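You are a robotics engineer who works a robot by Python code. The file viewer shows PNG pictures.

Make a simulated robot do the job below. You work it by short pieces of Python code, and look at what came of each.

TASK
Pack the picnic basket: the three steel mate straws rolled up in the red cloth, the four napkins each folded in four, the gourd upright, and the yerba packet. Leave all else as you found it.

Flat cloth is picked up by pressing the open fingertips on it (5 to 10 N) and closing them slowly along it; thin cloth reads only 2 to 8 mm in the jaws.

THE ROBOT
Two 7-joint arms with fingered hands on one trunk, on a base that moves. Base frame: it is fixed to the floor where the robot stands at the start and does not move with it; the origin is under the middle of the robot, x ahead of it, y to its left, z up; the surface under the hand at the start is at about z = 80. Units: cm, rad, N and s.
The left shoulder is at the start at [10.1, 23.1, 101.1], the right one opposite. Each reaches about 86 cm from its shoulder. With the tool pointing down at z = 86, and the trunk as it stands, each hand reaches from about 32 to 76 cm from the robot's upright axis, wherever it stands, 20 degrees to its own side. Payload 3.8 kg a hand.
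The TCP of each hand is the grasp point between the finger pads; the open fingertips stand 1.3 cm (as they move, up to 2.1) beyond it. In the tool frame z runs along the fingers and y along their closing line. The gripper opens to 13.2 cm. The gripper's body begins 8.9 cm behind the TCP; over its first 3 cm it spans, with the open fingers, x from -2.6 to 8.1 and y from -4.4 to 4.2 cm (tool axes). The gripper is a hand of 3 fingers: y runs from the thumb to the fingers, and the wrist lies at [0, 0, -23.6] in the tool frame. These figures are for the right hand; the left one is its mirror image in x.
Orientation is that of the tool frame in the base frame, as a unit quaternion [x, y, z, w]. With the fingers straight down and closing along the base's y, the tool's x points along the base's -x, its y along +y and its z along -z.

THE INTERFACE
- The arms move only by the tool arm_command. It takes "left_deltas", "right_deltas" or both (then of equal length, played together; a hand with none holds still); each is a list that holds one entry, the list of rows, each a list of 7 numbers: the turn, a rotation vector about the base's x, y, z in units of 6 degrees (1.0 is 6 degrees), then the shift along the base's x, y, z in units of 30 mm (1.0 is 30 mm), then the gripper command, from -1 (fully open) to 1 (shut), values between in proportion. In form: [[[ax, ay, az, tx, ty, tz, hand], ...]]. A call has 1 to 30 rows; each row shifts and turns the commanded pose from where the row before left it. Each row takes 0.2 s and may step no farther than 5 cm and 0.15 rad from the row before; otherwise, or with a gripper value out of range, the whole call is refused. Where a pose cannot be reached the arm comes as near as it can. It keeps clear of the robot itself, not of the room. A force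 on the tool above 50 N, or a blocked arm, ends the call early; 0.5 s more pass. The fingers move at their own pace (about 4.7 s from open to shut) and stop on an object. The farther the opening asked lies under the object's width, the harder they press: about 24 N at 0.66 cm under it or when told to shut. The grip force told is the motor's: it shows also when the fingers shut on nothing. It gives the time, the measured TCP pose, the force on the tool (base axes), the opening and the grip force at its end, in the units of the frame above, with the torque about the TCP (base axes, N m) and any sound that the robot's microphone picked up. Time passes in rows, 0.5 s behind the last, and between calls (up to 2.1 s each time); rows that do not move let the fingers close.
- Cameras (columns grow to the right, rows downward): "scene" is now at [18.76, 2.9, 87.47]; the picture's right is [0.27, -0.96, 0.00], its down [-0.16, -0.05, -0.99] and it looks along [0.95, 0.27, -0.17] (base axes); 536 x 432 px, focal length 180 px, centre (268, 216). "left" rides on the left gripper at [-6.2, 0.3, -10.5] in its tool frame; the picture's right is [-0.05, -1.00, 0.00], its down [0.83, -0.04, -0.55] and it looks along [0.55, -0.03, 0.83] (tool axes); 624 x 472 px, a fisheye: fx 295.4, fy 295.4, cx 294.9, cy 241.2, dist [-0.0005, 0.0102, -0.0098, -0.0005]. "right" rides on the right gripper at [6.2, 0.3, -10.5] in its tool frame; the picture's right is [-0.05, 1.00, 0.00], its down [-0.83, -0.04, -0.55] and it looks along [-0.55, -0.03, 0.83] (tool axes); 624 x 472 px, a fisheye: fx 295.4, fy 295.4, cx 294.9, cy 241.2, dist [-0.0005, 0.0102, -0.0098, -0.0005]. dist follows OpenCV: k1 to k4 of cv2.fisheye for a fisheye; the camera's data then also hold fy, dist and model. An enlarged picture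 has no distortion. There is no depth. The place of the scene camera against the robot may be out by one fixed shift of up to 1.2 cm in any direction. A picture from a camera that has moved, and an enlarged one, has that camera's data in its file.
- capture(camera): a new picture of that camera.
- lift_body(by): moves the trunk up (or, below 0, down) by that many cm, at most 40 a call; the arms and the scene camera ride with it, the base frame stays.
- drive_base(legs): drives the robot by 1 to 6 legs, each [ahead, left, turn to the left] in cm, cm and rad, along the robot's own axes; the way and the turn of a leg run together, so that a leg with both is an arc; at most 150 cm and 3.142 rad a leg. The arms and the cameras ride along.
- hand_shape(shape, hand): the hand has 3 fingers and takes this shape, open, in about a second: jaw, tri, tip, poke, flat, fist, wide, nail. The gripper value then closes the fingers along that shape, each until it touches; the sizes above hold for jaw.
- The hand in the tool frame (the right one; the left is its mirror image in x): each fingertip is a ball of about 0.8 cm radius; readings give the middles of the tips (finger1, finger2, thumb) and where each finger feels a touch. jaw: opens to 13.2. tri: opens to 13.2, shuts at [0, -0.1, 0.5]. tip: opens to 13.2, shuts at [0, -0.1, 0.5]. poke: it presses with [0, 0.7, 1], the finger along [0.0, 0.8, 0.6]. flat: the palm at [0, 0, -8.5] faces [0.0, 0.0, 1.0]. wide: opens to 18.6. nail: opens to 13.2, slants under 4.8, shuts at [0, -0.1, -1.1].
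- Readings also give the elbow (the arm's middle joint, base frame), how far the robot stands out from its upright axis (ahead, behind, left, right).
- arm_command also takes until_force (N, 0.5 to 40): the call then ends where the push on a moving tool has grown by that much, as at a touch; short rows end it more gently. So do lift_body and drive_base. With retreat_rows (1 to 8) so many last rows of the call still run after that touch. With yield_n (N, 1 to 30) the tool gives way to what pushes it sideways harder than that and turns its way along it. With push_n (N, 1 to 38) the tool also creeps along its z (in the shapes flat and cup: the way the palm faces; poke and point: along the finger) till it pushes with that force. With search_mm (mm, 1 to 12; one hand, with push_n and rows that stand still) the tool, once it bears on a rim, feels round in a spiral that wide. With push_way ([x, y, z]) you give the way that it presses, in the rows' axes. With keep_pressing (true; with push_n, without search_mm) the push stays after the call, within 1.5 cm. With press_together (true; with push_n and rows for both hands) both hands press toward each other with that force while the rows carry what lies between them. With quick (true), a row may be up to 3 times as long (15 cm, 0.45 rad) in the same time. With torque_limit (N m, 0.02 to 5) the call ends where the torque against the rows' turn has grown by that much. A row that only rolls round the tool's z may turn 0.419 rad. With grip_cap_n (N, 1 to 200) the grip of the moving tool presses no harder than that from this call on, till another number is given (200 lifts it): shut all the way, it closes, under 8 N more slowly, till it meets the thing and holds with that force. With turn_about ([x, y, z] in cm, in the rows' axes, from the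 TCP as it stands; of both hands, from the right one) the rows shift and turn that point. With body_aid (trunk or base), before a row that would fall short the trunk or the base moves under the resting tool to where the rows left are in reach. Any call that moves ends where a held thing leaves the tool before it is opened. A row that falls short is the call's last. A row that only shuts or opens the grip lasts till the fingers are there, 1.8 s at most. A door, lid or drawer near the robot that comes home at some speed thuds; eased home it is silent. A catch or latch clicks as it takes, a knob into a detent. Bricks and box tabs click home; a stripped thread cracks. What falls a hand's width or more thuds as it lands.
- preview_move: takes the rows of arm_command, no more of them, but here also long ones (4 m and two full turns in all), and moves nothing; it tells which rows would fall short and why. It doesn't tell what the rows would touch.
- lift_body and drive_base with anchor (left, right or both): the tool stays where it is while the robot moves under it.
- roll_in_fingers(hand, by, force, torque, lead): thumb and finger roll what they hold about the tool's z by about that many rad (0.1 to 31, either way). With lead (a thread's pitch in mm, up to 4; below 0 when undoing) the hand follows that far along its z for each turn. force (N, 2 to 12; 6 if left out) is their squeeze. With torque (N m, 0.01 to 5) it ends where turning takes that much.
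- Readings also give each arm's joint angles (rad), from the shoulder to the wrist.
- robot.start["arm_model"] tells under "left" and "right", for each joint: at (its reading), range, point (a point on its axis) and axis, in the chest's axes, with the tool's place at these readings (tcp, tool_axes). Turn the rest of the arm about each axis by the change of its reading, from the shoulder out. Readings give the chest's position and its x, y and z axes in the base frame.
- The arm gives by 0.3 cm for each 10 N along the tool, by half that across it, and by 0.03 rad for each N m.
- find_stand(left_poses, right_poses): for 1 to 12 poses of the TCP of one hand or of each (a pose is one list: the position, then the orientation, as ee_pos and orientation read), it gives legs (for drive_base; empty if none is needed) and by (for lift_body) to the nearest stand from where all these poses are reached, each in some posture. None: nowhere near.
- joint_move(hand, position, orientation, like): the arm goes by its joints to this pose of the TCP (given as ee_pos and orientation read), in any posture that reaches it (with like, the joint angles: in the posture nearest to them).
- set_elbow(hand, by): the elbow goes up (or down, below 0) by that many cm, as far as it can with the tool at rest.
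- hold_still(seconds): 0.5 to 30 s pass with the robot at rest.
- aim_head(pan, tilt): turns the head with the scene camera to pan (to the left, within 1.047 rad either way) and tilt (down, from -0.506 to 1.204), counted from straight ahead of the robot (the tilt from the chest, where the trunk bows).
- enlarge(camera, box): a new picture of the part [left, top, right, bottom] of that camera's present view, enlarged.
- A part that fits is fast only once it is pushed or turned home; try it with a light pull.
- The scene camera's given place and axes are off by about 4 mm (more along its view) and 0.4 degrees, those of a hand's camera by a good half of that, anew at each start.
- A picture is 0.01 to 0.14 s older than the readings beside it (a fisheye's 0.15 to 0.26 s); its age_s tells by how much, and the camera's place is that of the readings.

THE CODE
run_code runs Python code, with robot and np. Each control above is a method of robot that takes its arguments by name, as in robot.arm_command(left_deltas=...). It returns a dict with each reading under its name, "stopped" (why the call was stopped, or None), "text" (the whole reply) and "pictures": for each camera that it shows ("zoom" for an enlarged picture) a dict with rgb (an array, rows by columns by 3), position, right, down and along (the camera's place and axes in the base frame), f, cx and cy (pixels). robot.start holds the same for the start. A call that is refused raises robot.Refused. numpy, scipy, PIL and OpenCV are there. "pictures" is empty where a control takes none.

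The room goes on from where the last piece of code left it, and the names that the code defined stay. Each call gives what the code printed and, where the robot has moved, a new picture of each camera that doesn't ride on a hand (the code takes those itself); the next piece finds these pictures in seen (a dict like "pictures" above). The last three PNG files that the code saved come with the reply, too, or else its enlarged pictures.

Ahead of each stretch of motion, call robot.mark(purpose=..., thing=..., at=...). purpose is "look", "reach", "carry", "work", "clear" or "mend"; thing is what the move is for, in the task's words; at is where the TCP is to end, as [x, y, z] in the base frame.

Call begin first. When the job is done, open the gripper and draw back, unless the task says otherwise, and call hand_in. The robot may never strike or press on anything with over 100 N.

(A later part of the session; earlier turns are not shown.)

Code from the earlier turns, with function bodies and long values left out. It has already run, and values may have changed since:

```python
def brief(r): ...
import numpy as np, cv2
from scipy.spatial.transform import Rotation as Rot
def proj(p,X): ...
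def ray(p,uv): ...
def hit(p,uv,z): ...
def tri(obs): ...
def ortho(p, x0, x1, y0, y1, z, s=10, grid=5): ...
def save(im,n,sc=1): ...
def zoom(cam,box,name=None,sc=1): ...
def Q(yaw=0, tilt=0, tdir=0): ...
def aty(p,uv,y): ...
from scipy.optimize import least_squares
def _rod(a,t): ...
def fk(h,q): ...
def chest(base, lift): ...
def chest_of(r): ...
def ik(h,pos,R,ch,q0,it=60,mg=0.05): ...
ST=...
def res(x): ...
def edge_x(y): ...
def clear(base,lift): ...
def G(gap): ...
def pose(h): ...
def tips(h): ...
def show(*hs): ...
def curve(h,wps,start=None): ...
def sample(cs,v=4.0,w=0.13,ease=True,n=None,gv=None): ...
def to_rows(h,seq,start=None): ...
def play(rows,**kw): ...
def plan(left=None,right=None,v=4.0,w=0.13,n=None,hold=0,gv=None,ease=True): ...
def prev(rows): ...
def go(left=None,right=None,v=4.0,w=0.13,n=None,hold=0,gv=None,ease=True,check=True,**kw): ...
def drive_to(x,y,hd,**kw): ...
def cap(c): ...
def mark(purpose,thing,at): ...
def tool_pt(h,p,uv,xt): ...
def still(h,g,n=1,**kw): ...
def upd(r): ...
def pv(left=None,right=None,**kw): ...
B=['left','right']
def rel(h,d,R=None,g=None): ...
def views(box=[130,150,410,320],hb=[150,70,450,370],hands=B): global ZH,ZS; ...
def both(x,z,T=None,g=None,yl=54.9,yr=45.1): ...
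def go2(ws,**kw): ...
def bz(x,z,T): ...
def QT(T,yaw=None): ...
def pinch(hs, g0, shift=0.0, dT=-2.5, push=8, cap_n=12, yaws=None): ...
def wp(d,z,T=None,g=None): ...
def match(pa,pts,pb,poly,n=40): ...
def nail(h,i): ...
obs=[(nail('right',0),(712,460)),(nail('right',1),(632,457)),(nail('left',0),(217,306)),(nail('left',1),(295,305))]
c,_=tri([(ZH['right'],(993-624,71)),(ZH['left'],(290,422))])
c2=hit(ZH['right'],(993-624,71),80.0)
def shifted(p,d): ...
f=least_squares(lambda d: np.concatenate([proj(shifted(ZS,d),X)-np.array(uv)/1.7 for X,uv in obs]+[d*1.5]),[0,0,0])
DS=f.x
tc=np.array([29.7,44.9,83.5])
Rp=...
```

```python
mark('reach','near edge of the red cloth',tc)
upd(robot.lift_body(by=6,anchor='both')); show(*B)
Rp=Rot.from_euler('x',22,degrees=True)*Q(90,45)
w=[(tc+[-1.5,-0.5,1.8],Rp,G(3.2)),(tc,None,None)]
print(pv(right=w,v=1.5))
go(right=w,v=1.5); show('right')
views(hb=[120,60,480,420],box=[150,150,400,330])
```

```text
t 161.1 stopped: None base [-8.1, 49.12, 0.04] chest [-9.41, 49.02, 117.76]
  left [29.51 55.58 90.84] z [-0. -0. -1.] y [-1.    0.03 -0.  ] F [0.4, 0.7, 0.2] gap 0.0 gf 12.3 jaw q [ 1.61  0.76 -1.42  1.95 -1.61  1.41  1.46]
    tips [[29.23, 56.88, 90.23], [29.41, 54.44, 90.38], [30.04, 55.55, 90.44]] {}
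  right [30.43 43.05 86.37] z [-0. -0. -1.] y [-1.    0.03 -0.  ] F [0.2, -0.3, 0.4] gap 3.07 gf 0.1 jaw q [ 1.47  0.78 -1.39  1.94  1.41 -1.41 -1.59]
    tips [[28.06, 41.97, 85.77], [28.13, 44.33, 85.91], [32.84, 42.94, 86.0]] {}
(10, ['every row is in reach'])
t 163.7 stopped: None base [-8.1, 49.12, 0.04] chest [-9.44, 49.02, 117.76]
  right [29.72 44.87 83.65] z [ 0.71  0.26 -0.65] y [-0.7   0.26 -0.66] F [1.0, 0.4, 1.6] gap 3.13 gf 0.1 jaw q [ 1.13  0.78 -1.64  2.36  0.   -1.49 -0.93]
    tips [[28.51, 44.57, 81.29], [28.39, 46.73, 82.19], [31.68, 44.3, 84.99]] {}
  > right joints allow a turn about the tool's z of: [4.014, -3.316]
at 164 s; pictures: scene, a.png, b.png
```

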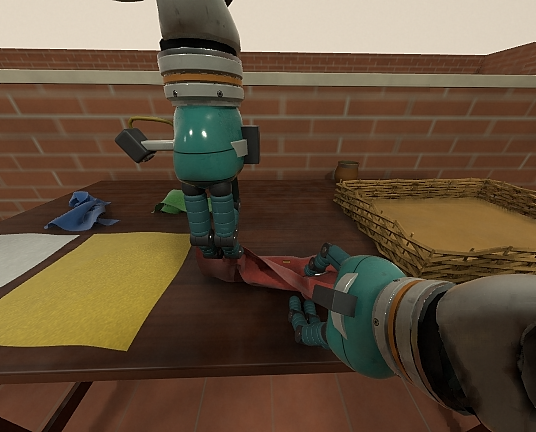

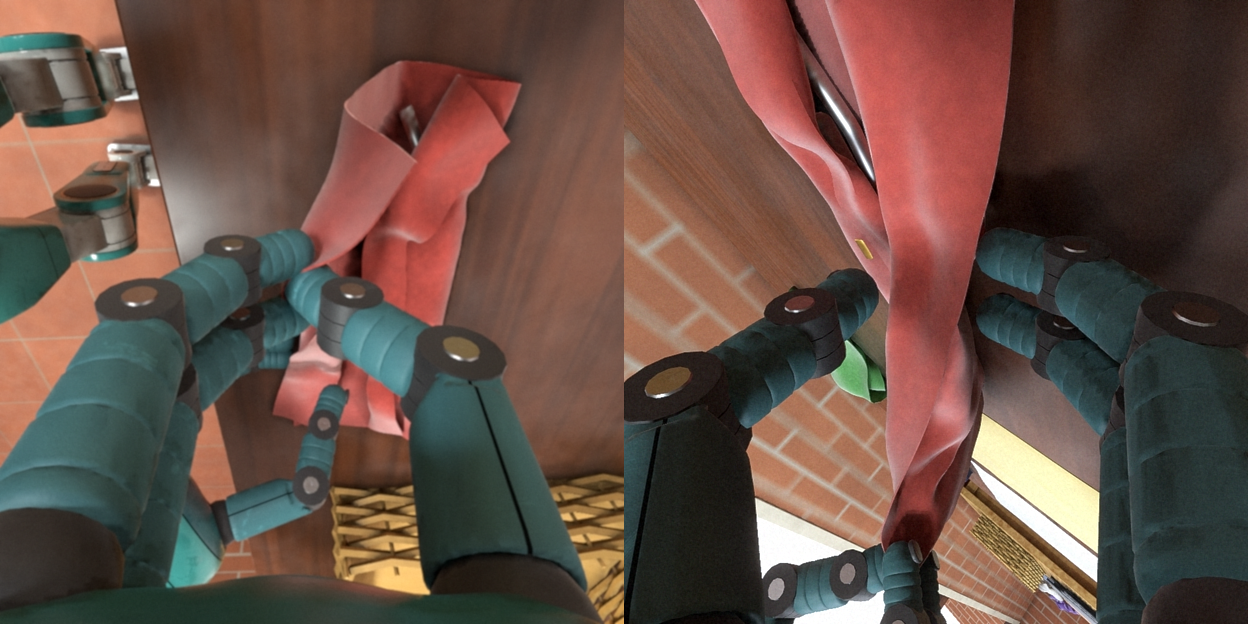

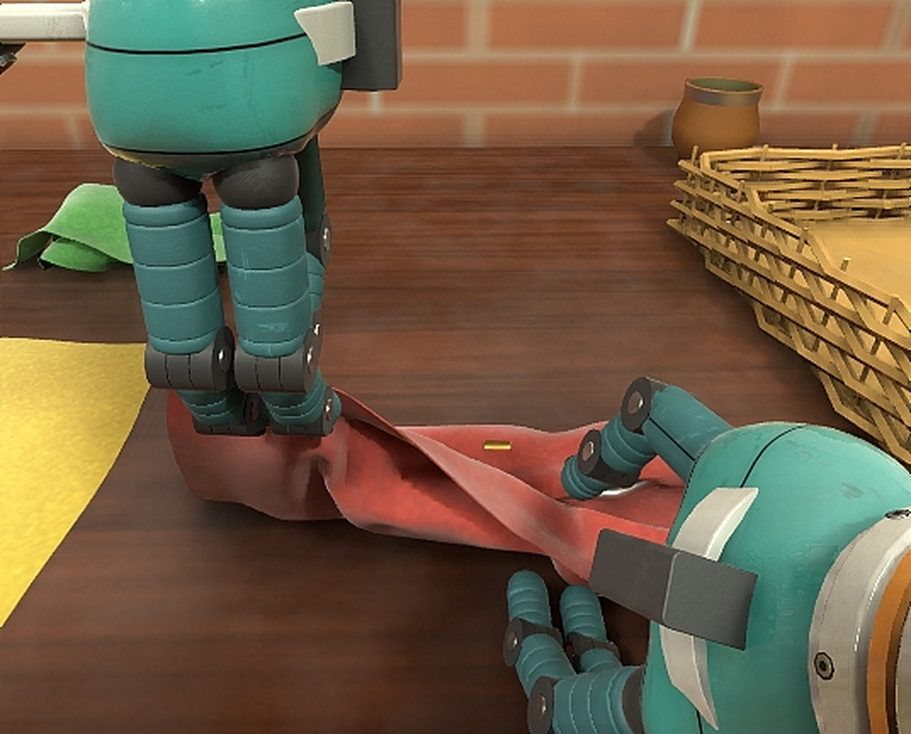

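```python
mark('work','near edge of the red cloth',[30.2,44.9,83.7])
go(right=[((30.3,44.9,83.7),None,1.0)],n=3,hold=4,ease=False); show('right')
Z=zoom('right',[200,120,400,340],'c.png',1.2)
go(right=[((30.2,44.5,86),Rot.from_euler('x',12,degrees=True)*Q(90,30),None),((30,43.8,90.0),Q(88,5),None)],v=1.2); show(*B)
views(hb=[120,60,480,420],box=[150,150,400,330])
```

```text
t 165.8 stopped: None base [-8.1, 49.13, 0.04] chest [-9.44, 49.02, 117.76]
  right [30.22 44.91 83.73] z [ 0.71  0.26 -0.65] y [-0.7   0.26 -0.66] F [0.6, 0.5, 1.0] gap 0.0 gf 6.2 jaw q [ 1.14  0.78 -1.63  2.35  0.01 -1.47 -0.94]
    tips [[30.31, 44.14, 82.49], [30.35, 46.4, 83.42], [31.17, 44.83, 83.8]] {}
  > right joints allow a turn about the tool's z of: [4.014, -3.316]
t 168.5 stopped: None base [-8.1, 49.12, 0.04] chest [-9.43, 49.02, 117.75]
  left [29.51 55.56 90.99] z [ 0. -0. -1.] y [-1.    0.03 -0.  ] F [0.0, 0.7, 0.3] gap 0.0 gf 12.6 jaw q [ 1.62  0.76 -1.42  1.95 -1.61  1.41  1.46]
    tips [[29.32, 56.79, 90.43], [29.41, 54.42, 90.53], [30.04, 55.53, 90.59]] {}
  right [30.02 43.79 89.95] z [ 0.08  0.01 -1.  ] y [-1.    0.04 -0.08] F [0.3, 0.3, -0.4] gap 0.0 gf 11.7 jaw q [ 1.55  0.81 -1.4   2.05  1.4  -1.42 -1.48]
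    tips [[29.64, 42.63, 89.34], [29.63, 44.95, 89.23], [30.84, 43.83, 89.46]] {}
  > right joints allow a turn about the tool's z of: [4.712, -1.396]
at 169 s; pictures: scene, c.png, a.png, b.png
```

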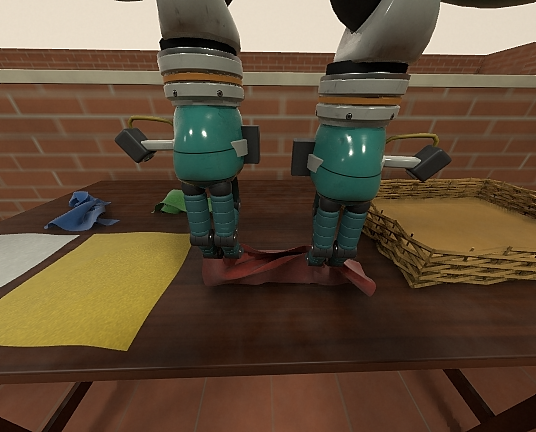

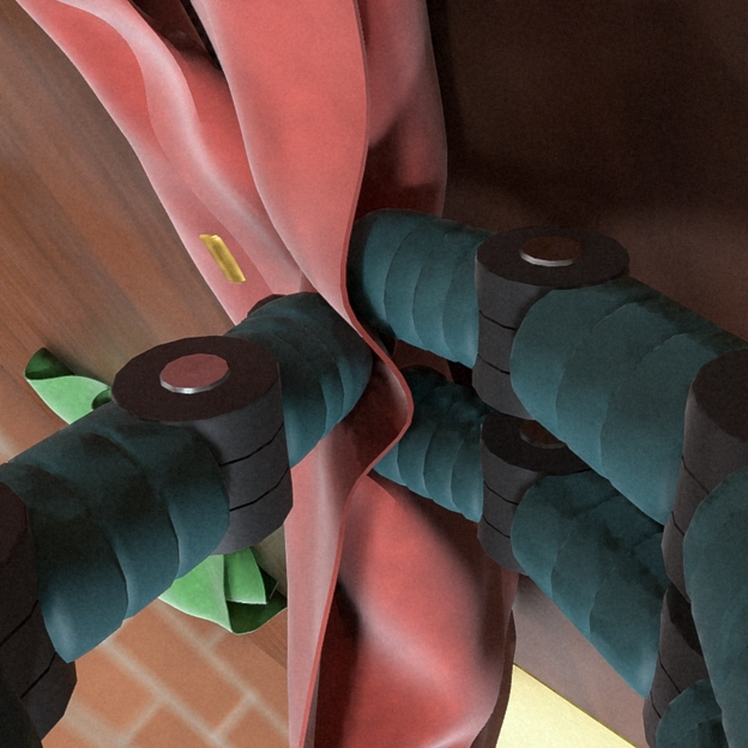

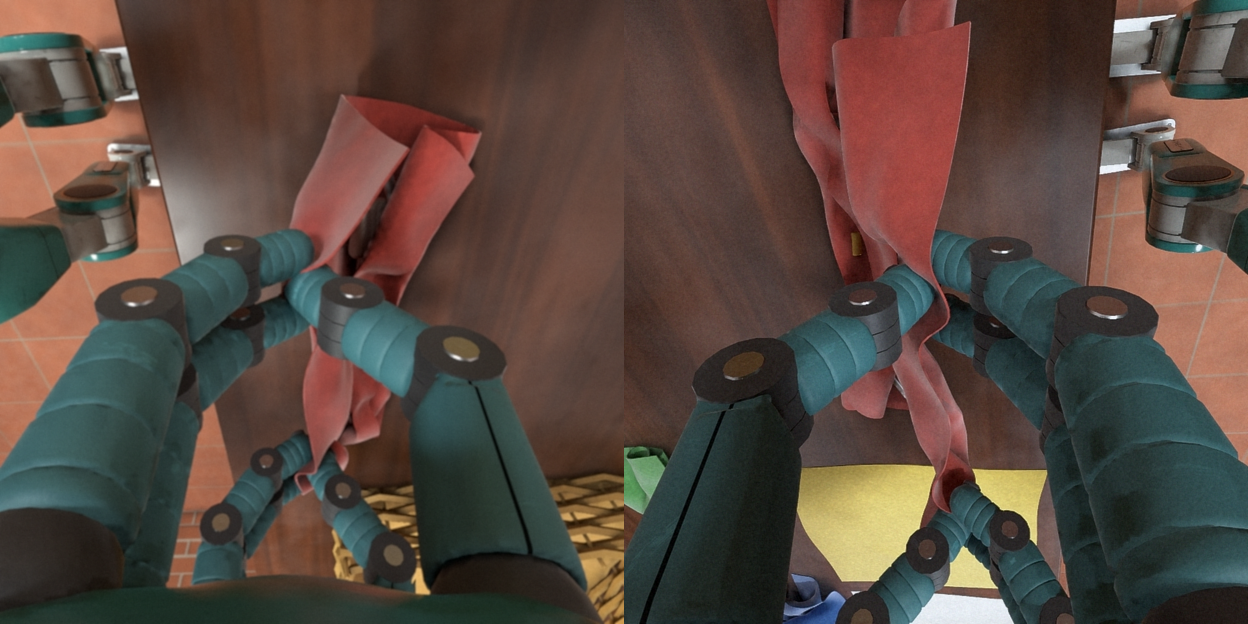

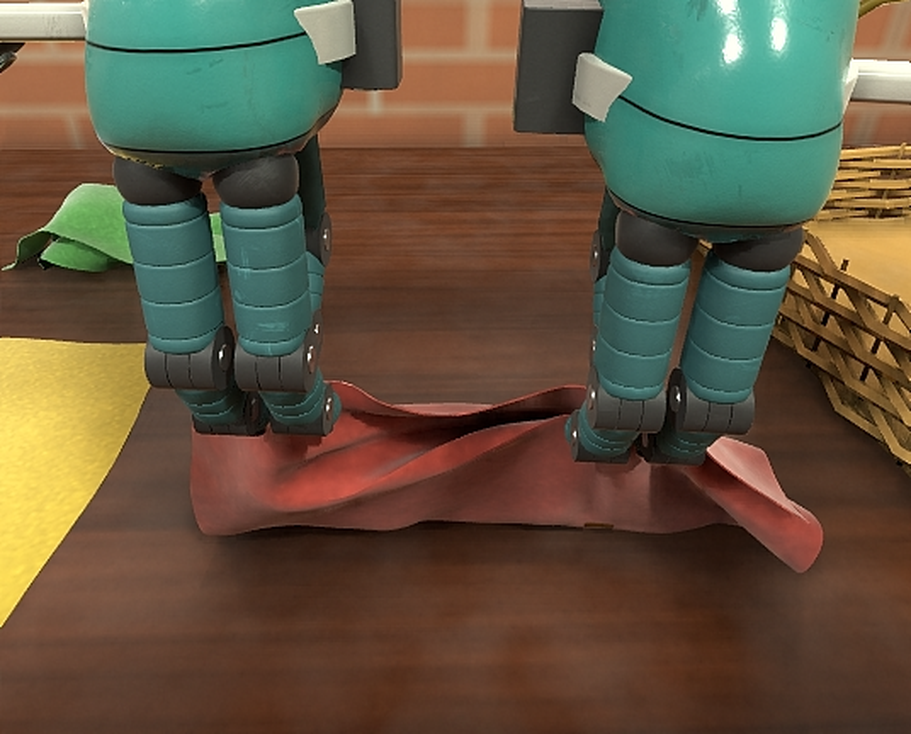

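```python
L=cap('left'); Rr=cap('right')
save(np.hstack([ortho(L,22,46,40,68,80.8,s=24,grid=1),ortho(Rr,22,46,30,58,80.8,s=24,grid=1)]),'c.png')
ZL=zoom('left',[290,110,420,300]); ZR=zoom('right',[200,20,340,380])
save(np.hstack([ZL['rgb'],ZR['rgb']]),'a.png',1.25)
S_=shifted(ZS,DS)
for uv in [(215,532),(400,530),(597,527),(720,528)]: print(hit(S_,np.array(uv)/1.7,80.2))
```

```text
[32.19 60.59 80.2 ]
[32.65 52.01 80.2 ]
[33.18 42.8  80.2 ]
[33.35 37.06 80.2 ]
at 169 s; pictures: c.png, a.png
```

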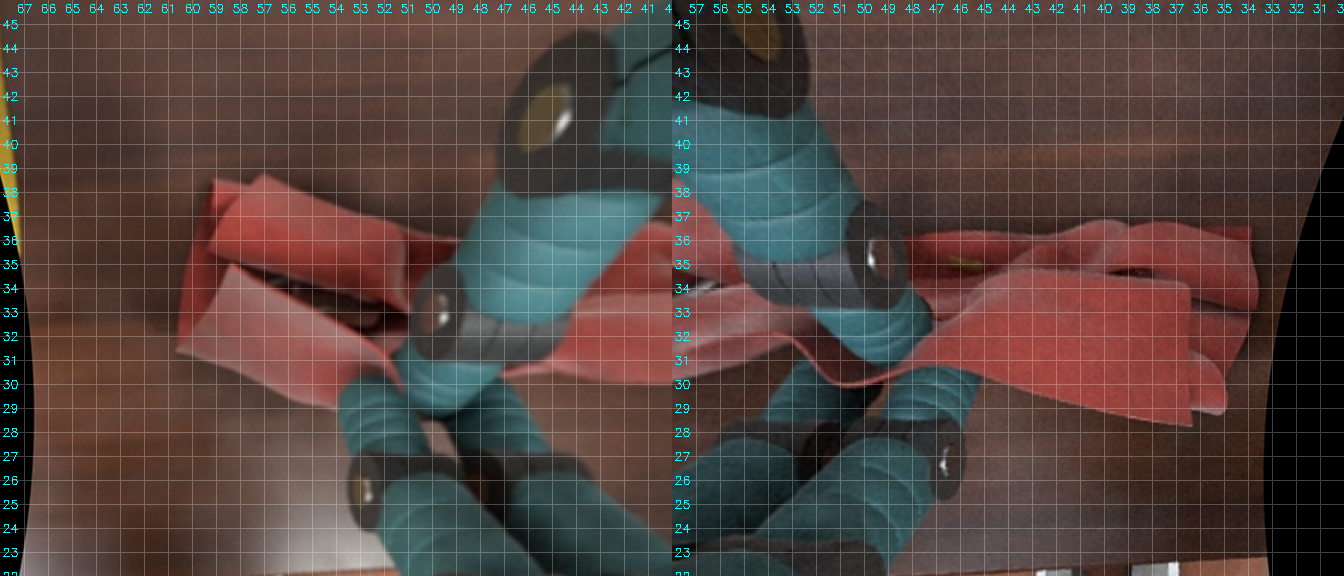

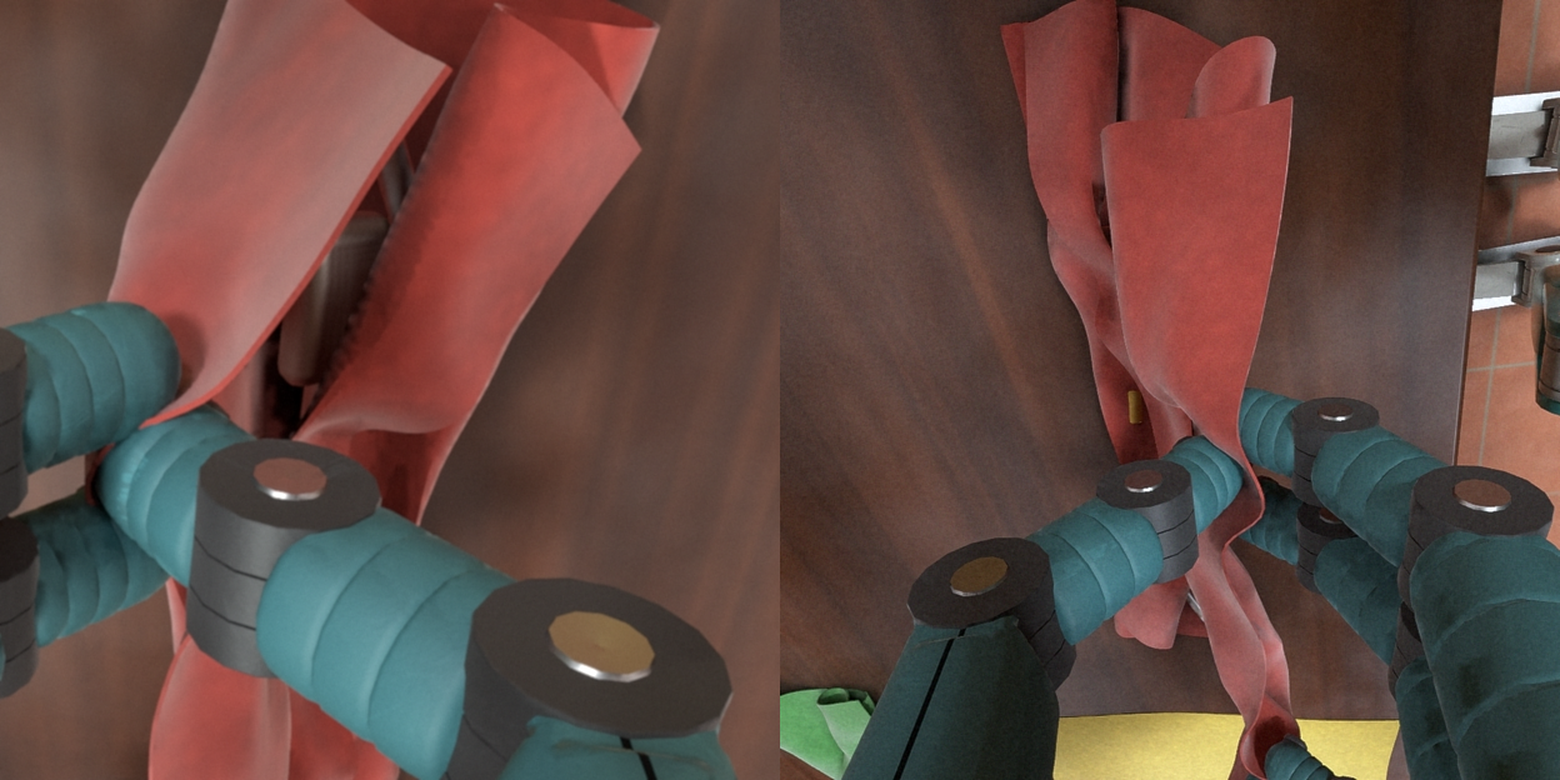

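```python
mark('work','rolling the straws in the red cloth',[41.5,43.3,82])
go(left=[((34.5,55.2,90.8),Q(88,-5),None),((39.3,55,88),Q(88,-15),None),((42,54.8,84.5),Q(88,-22),None),((42.6,54.8,82.6),Q(88,-25),None)],
   right=[((34.5,43.5,89.7),Q(88,-5),None),((38.5,43.3,87.4),Q(88,-15),None),((40.9,43.1,84.2),Q(88,-22),None),((41.5,43.1,82.4),Q(88,-25),None)],v=1.3); show(*B)
views(hb=[100,20,500,420],box=[170,190,390,310])
```

```text
Traceback (most recent call last):
  File "code73", line 2, in <module>
    go(left=[((34.5,55.2,90.8),Q(88,-5),None),((39.3,55,88),Q(88,-15),None),((42,54.8,84.5),Q(88,-22),None),((42.6,54.8,82.6),Q(88,-25),None)],
    ~~^^^^^^^^^^^^^^^^^^^^^^^^^^^^^^^^^^^^^^^^^^^^^^^^^^^^^^^^^^^^^^^^^^^^^^^^^^^^^^^^^^^^^^^^^^^^^^^^^^^^^^^^^^^^^^^^^^^^^^^^^^^^^^^^^^^^^^^^^
RuntimeError: not moved: left hand would fall short: row 14, 15 (row 14: the arm is stretched; short by 0.3 cm and 0.0 rad; the last pose is in reach with the trunk moved by -10.0 cm; with body_aid the robot looks for a place from which the rows are in reach)
left fingertips at the last pose, as now bent (base frame): [[42.2, 56.0, 82.1], [42.2, 53.6, 82.2], [42.8, 54.8, 82.0]]
right fingertips at the last pose, as now bent (base frame): [[40.9, 41.9, 82.1], [40.8, 44.3, 82.1], [41.9, 43.1, 81.7]]
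at 169 s; pictures: scene
```

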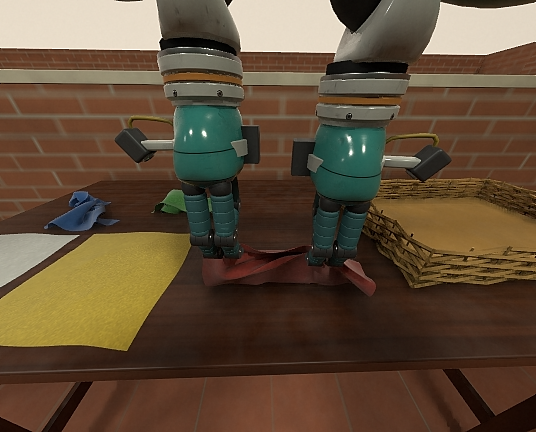

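```python
go(left=[((34.5,55.2,90.8),Q(88,-4),None),((39.3,55,88),Q(88,-10),None),((42,54.8,84.5),Q(88,-14),None),((42.6,54.8,82.6),Q(88,-15),None)],
   right=[((34.5,43.5,89.7),Q(88,-4),None),((38.5,43.3,87.4),Q(88,-10),None),((40.9,43.1,84.2),Q(88,-14),None),((41.5,43.1,82.4),Q(88,-15),None)],v=1.3); show(*B)
views(hb=[100,20,500,420],box=[170,190,390,310])
```

```text
t 172.2 stopped: None base [-8.1, 49.13, 0.04] chest [-9.43, 49.02, 117.74]
  left [42.48 54.79 82.64] z [-0.26 -0.   -0.97] y [-0.96  0.04  0.26] F [0.3, 1.0, 0.5] gap 0.0 gf 12.1 jaw q [ 1.53  0.34 -1.42  0.83 -1.42  1.52  0.7 ]
    tips [[42.15, 56.02, 82.14], [42.26, 53.65, 82.23], [42.89, 54.76, 82.12]] {}
  right [41.48 43.05 82.47] z [-0.26 -0.   -0.97] y [-0.97  0.03  0.26] F [-0.5, 0.3, 0.3] gap 0.0 gf 11.9 jaw q [ 1.48  0.51 -1.4   1.07  1.7  -1.5  -2.24]
    tips [[40.93, 41.88, 82.03], [40.85, 44.2, 81.92], [42.08, 43.09, 81.73]] {}
  > left joints allow a turn about the tool's z of: [3.665, -2.269]
  > right joints allow a turn about the tool's z of: [5.236, -0.698]
at 172 s; pictures: scene, a.png, b.png
```

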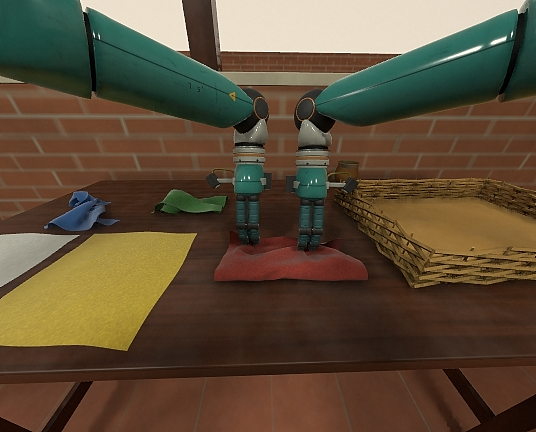

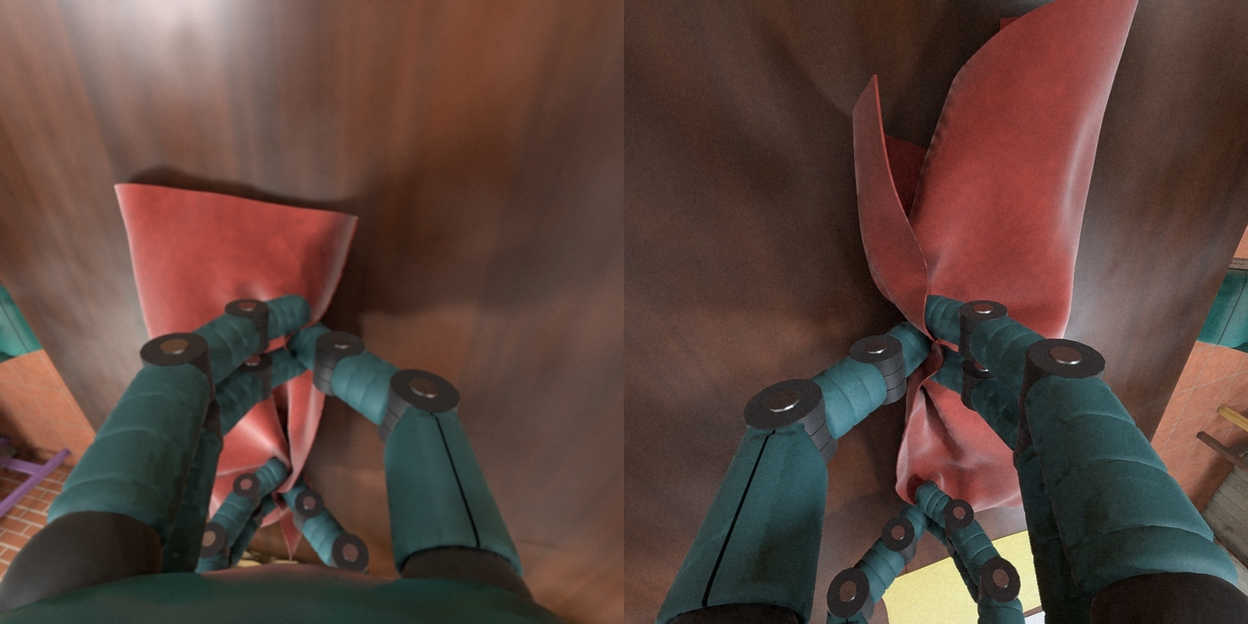

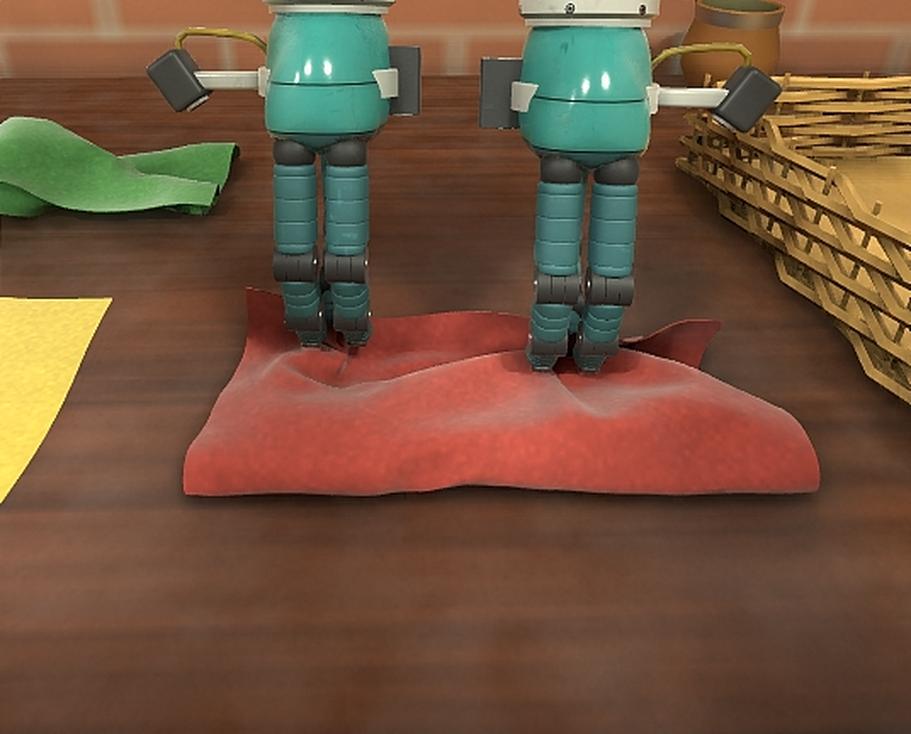

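```python
def near_line(Z,sc,pts,z=80.2):
    for uv in pts: print(hit(shifted(Z,DS),np.array(uv)/sc,z))
near_line(ZS,1.7,[(186,495),(330,497),(470,486),(650,492),(818,490)])
mark('work','rolling the straws in the red cloth',[43,43,82.6])
go(left=[((45.6,54.8,83.0),Q(88,-5),None)],right=[((43.2,43.1,82.8),Q(88,-8),None)],v=0.8); show(*B)
views(hb=[100,20,500,420],box=[170,190,390,310])
```

```text
[33.14 59.86 80.2 ]
[33.27 53.81 80.2 ]
[34.09 47.94 80.2 ]
[34.07 40.37 80.2 ]
[34.46 33.25 80.2 ]
t 173.9 stopped: None base [-8.1, 49.13, 0.04] chest [-9.42, 49.03, 117.74]
  left [45.7  54.88 82.99] z [-0.09  0.   -1.  ] y [-1.    0.03  0.09] F [0.1, 0.6, 0.6] gap 0.0 gf 12.4 jaw q [ 1.55  0.38 -1.45  0.93 -1.51  1.4   0.77]
    tips [[45.46, 56.11, 82.45], [45.56, 53.74, 82.54], [46.19, 54.85, 82.54]] {}
  right [43.25 43.15 82.72] z [-0.14 -0.   -0.99] y [-0.99  0.03  0.14] F [-0.1, 0.1, 0.1] gap 0.0 gf 11.8 jaw q [ 1.49  0.54 -1.41  1.14  1.62 -1.42 -2.19]
    tips [[42.76, 41.98, 82.22], [42.69, 44.3, 82.1], [43.93, 43.2, 82.05]] {}
  > left joints allow a turn about the tool's z of: [3.665, -2.269]
  > right joints allow a turn about the tool's z of: [5.236, -0.698]
at 174 s; pictures: scene, a.png, b.png
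```

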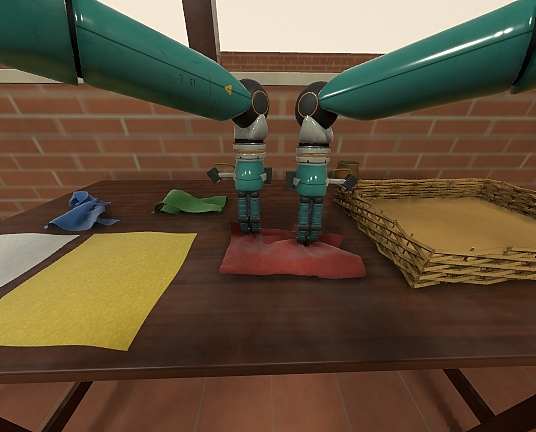

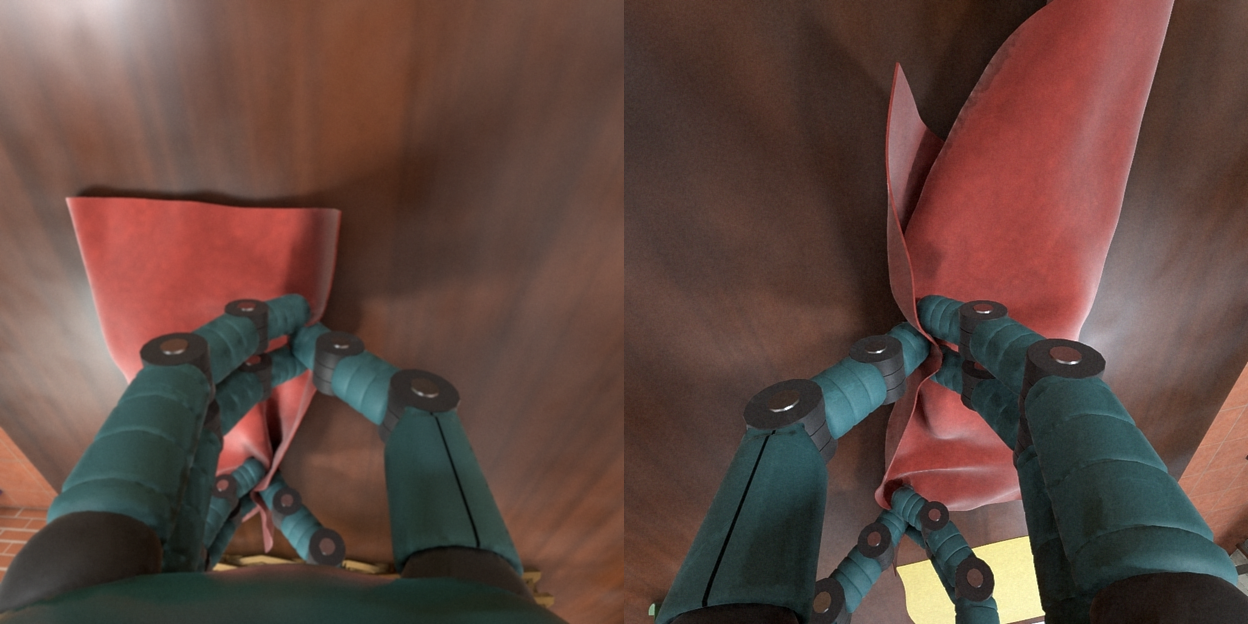

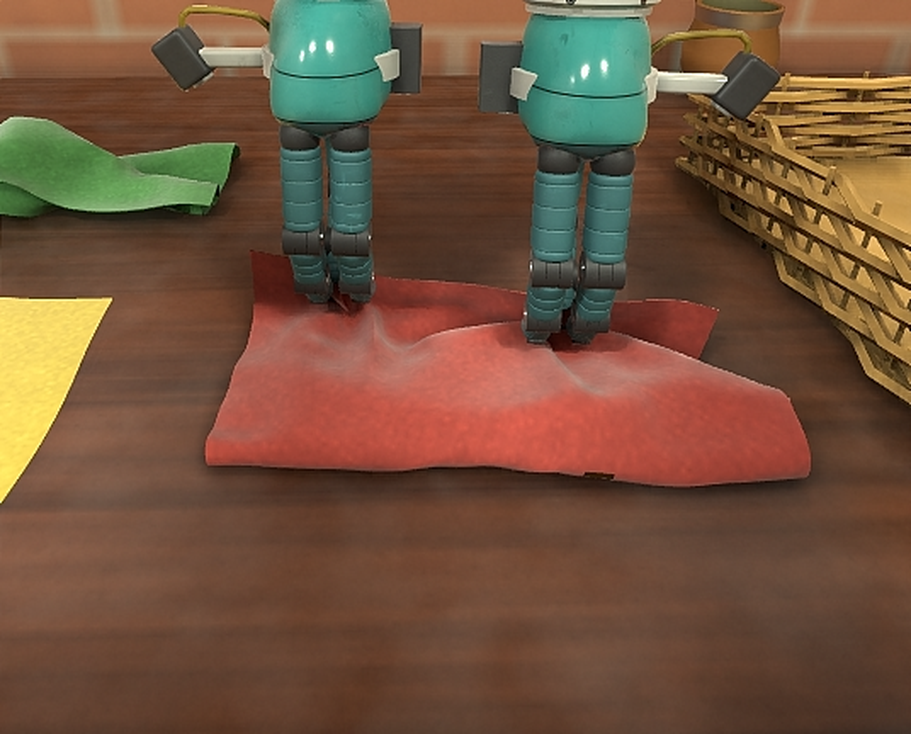

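```python
mark('mend','pleat in the red cloth',[43.8,43.1,83.8])
still('right',G(1.8),1)
ZR=zoom('right',[200,120,400,340]); ZL=zoom('left',[220,270,340,400])
save(np.hstack([ZL['rgb'],ZR['rgb']]),'a.png',1.2)
ZS=zoom('scene',[230,215,380,290],'b.png',1.9); show('right')
```

```text
t 174.8 stopped: None base [-8.1, 49.13, 0.04] chest [-9.42, 49.02, 117.74]
  right [43.26 43.13 82.73] z [-0.14 -0.   -0.99] y [-0.99  0.03  0.14] F [0.0, 0.0, 0.1] gap 2.01 gf 0.1 jaw q [ 1.49  0.54 -1.41  1.14  1.62 -1.42 -2.19]
    tips [[41.43, 41.97, 82.58], [41.51, 44.39, 82.46], [45.1, 43.08, 82.11]] {}
  > right joints allow a turn about the tool's z of: [5.236, -0.698]
at 175 s; pictures: scene, a.png, b.png
```

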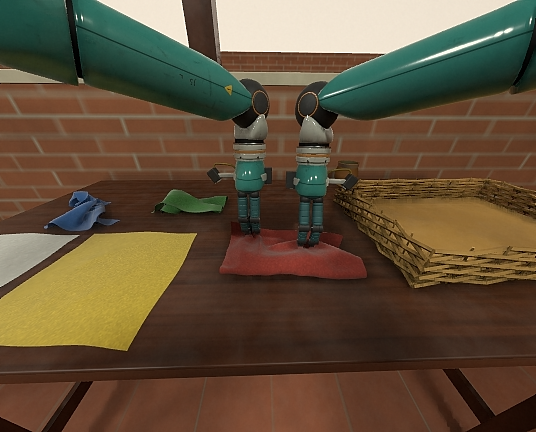

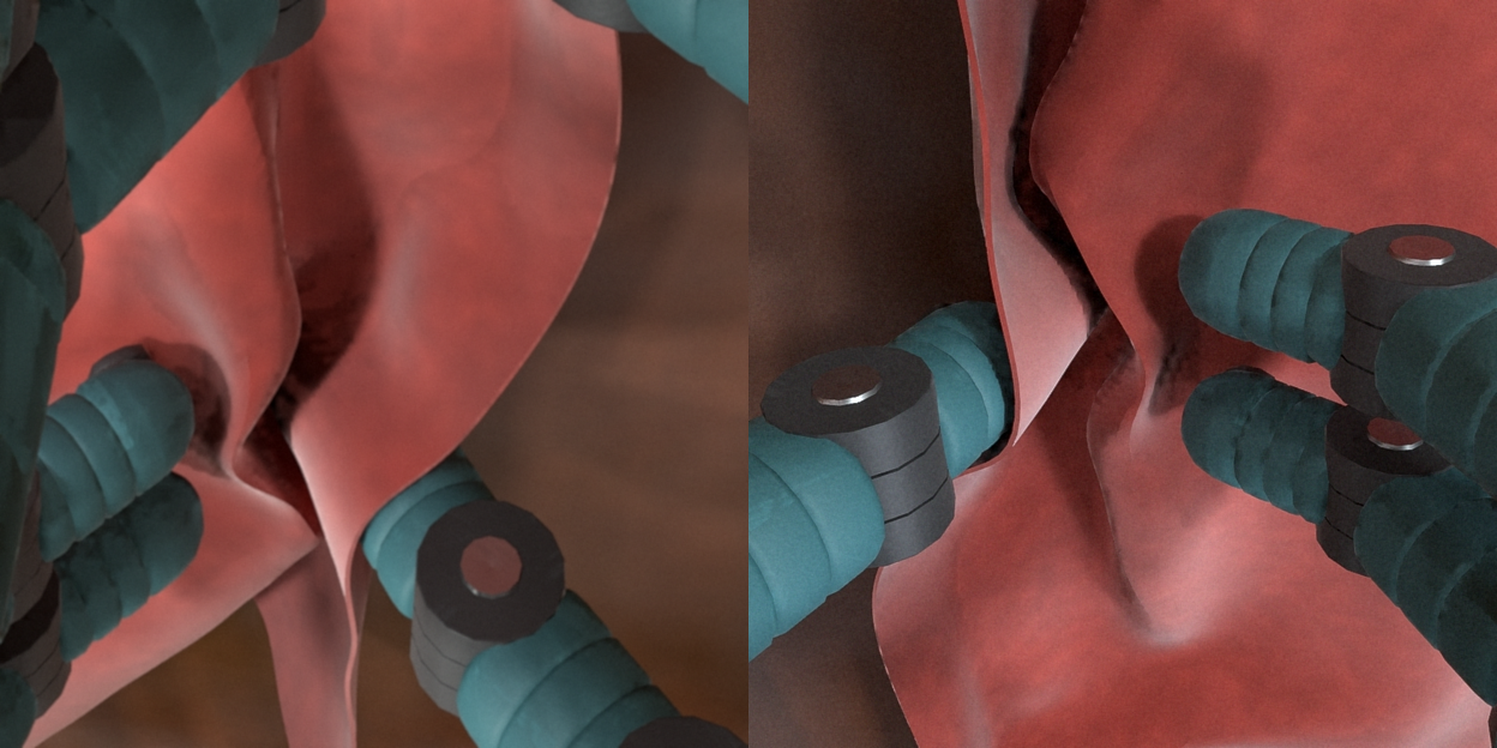

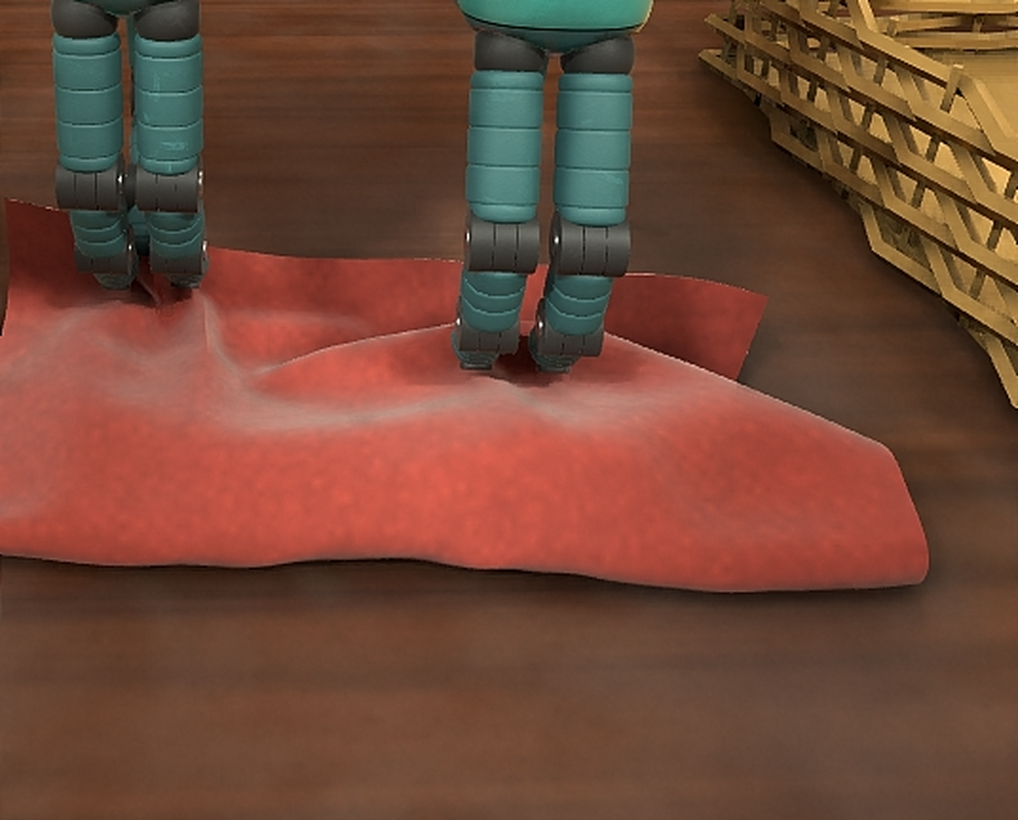

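```python
S_=shifted(ZS,DS); d=ray(S_,np.array((560,267))/1.9); e=S_['position']+d*(44.4-S_['position'][0])/d[0]; print(e)
zz=float(np.clip(e[2]-0.4,83.2,83.8))
go(right=[((43.3,43.1,zz),None,None)],n=1)
go(right=[((44.5,43.1,zz),None,1.0)],n=4,hold=2,ease=False); show('right')
go(left=[((46.2,54.8,82.6),Q(88,-3),None)],right=[((48.2,42.9,82.8),Q(88,-3),None)],v=0.9); show(*B)
views(hb=[100,20,500,420],box=[170,190,390,310])
```

```text
[44.4  41.44 83.5 ]
t 177.1 stopped: None base [-8.1, 49.13, 0.04] chest [-9.42, 49.02, 117.74]
  right [44.51 43.07 83.21] z [-0.14 -0.   -0.99] y [-0.99  0.03  0.14] F [-0.3, 0.0, 0.2] gap 0.0 gf 12.1 jaw q [ 1.5   0.52 -1.4   1.07  1.62 -1.44 -2.23]
    tips [[43.83, 41.89, 82.68], [43.94, 44.27, 82.76], [44.9, 43.05, 82.66]] {}
  > right joints allow a turn about the tool's z of: [5.236, -0.698]
t 178.9 stopped: None base [-8.1, 49.12, 0.04] chest [-9.43, 49.02, 117.74]
  left [46.15 54.76 82.59] z [-0.05 -0.   -1.  ] y [-1.    0.03  0.05] F [0.1, 0.7, 0.7] gap 0.0 gf 12.1 jaw q [ 1.55  0.39 -1.45  0.95 -1.54  1.36  0.79]
    tips [[45.93, 55.99, 82.04], [46.03, 53.62, 82.14], [46.66, 54.73, 82.16]] {}
  right [48.24 42.92 82.8 ] z [-0.05  0.01 -1.  ] y [-1.    0.04  0.05] F [-0.2, 0.1, 0.4] gap 0.0 gf 12.5 jaw q [ 1.51  0.48 -1.39  0.96  1.57 -1.38 -2.29]
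    tips [[47.61, 41.74, 82.2], [47.79, 44.1, 82.22], [48.63, 42.93, 82.32]] {}
  > left joints allow a turn about the tool's z of: [3.665, -2.094]
  > right joints allow a turn about the tool's z of: [5.236, -0.698]
at 179 s; pictures: scene, a.png, b.png
```

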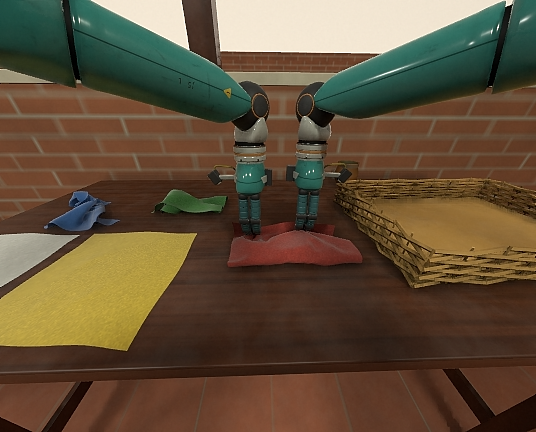

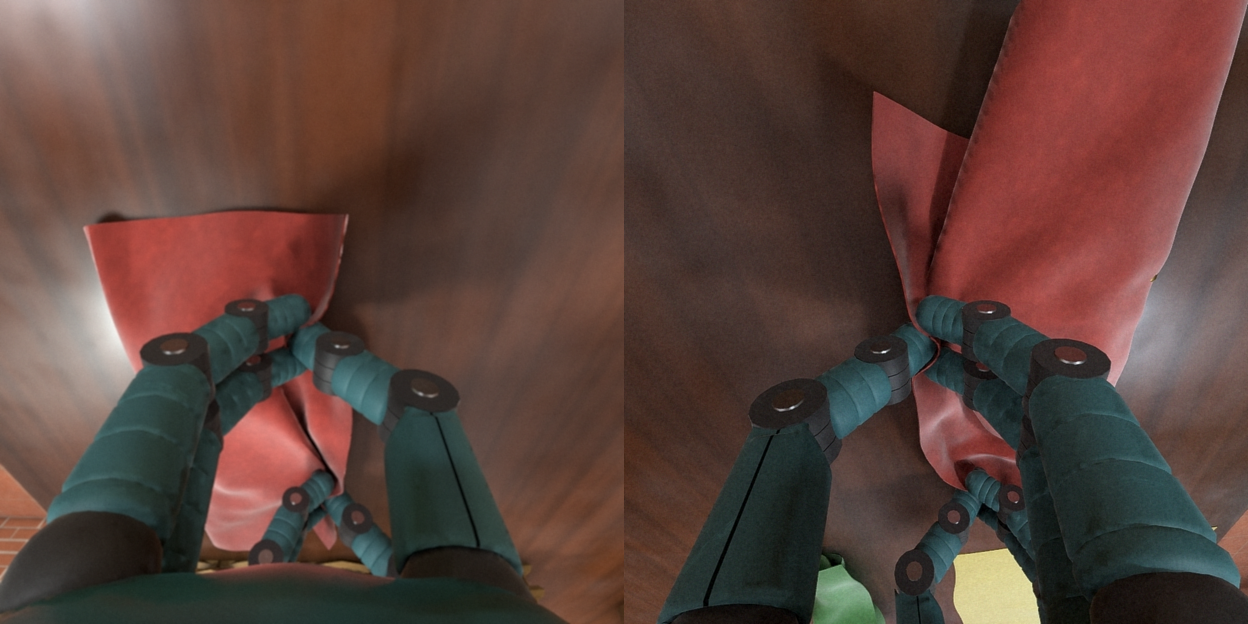

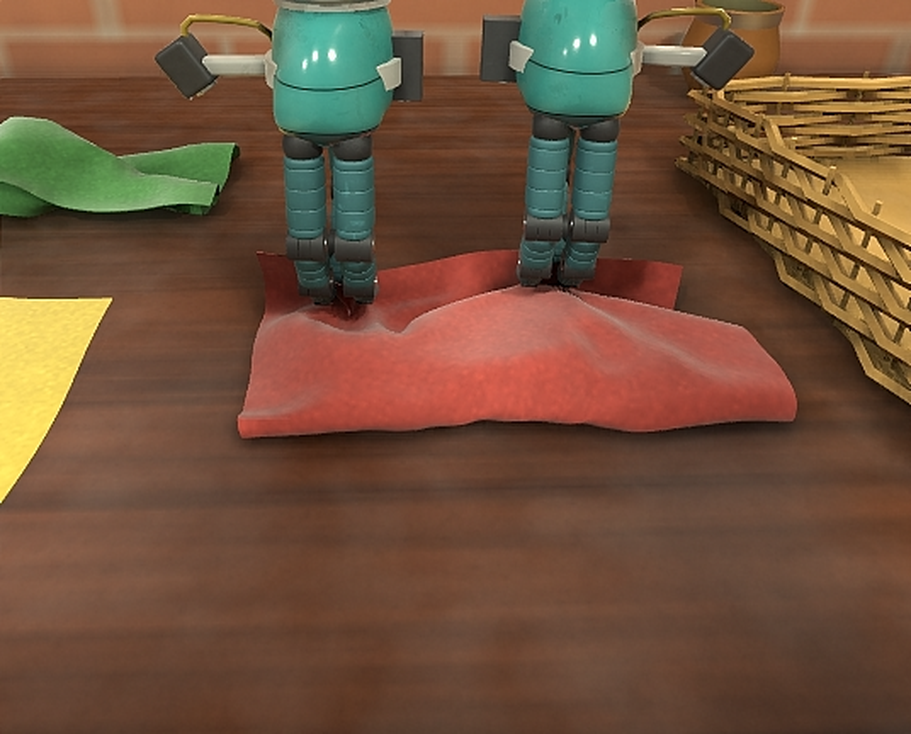

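```python
mark('clear','red cloth',[47,43,86])
go(left=[rel('left',[0.9,0,0.2],None,G(2.2))],right=[rel('right',[0.9,0,0.2],None,G(2.2))],n=1,hold=1)
mark('reach','roll of straws',[42,42,87])
go(left=[rel('left',[0.5,0,2.5],None,None),((41,53,87.5),Q(88,0),G(6))],right=[rel('right',[0.5,0,2.5],None,None),((41.5,41.5,87.5),Q(88,0),G(6))],v=1.8,hold=1); show(*B)
views(hb=[100,20,500,420],box=[200,210,380,290])
L=cap('left'); Rr=cap('right')
save(np.hstack([ortho(L,32,56,42,64,80.8,s=30,grid=1),ortho(Rr,32,56,30,52,80.8,s=30,grid=1)]),'c.png')
```

```text
t 182.2 stopped: None base [-8.1, 49.13, 0.04] chest [-9.41, 49.02, 117.71]
  left [41.01 53.04 87.54] z [ 0.  0. -1.] y [-1.    0.04  0.  ] F [0.4, 0.1, 0.4] gap 5.92 gf 0.0 jaw q [ 1.62  0.54 -1.45  1.38 -1.58  1.37  1.09]
    tips [[37.36, 54.41, 87.1], [37.24, 52.03, 87.03], [44.94, 52.97, 87.08]] {}
  right [41.46 41.59 87.53] z [-0. -0. -1.] y [-1.    0.04 -0.  ] F [-0.1, 0.1, 0.2] gap 5.92 gf 0.0 jaw q [ 1.54  0.73 -1.4   1.52  1.53 -1.39 -1.96]
    tips [[37.7, 40.54, 87.03], [37.69, 42.92, 87.09], [45.4, 41.46, 87.15]] {}
  > left joints allow a turn about the tool's z of: [4.014, -1.92]
  > right joints allow a turn about the tool's z of: [4.887, -1.047]
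at 182 s; pictures: scene, a.png, b.png, c.png
```

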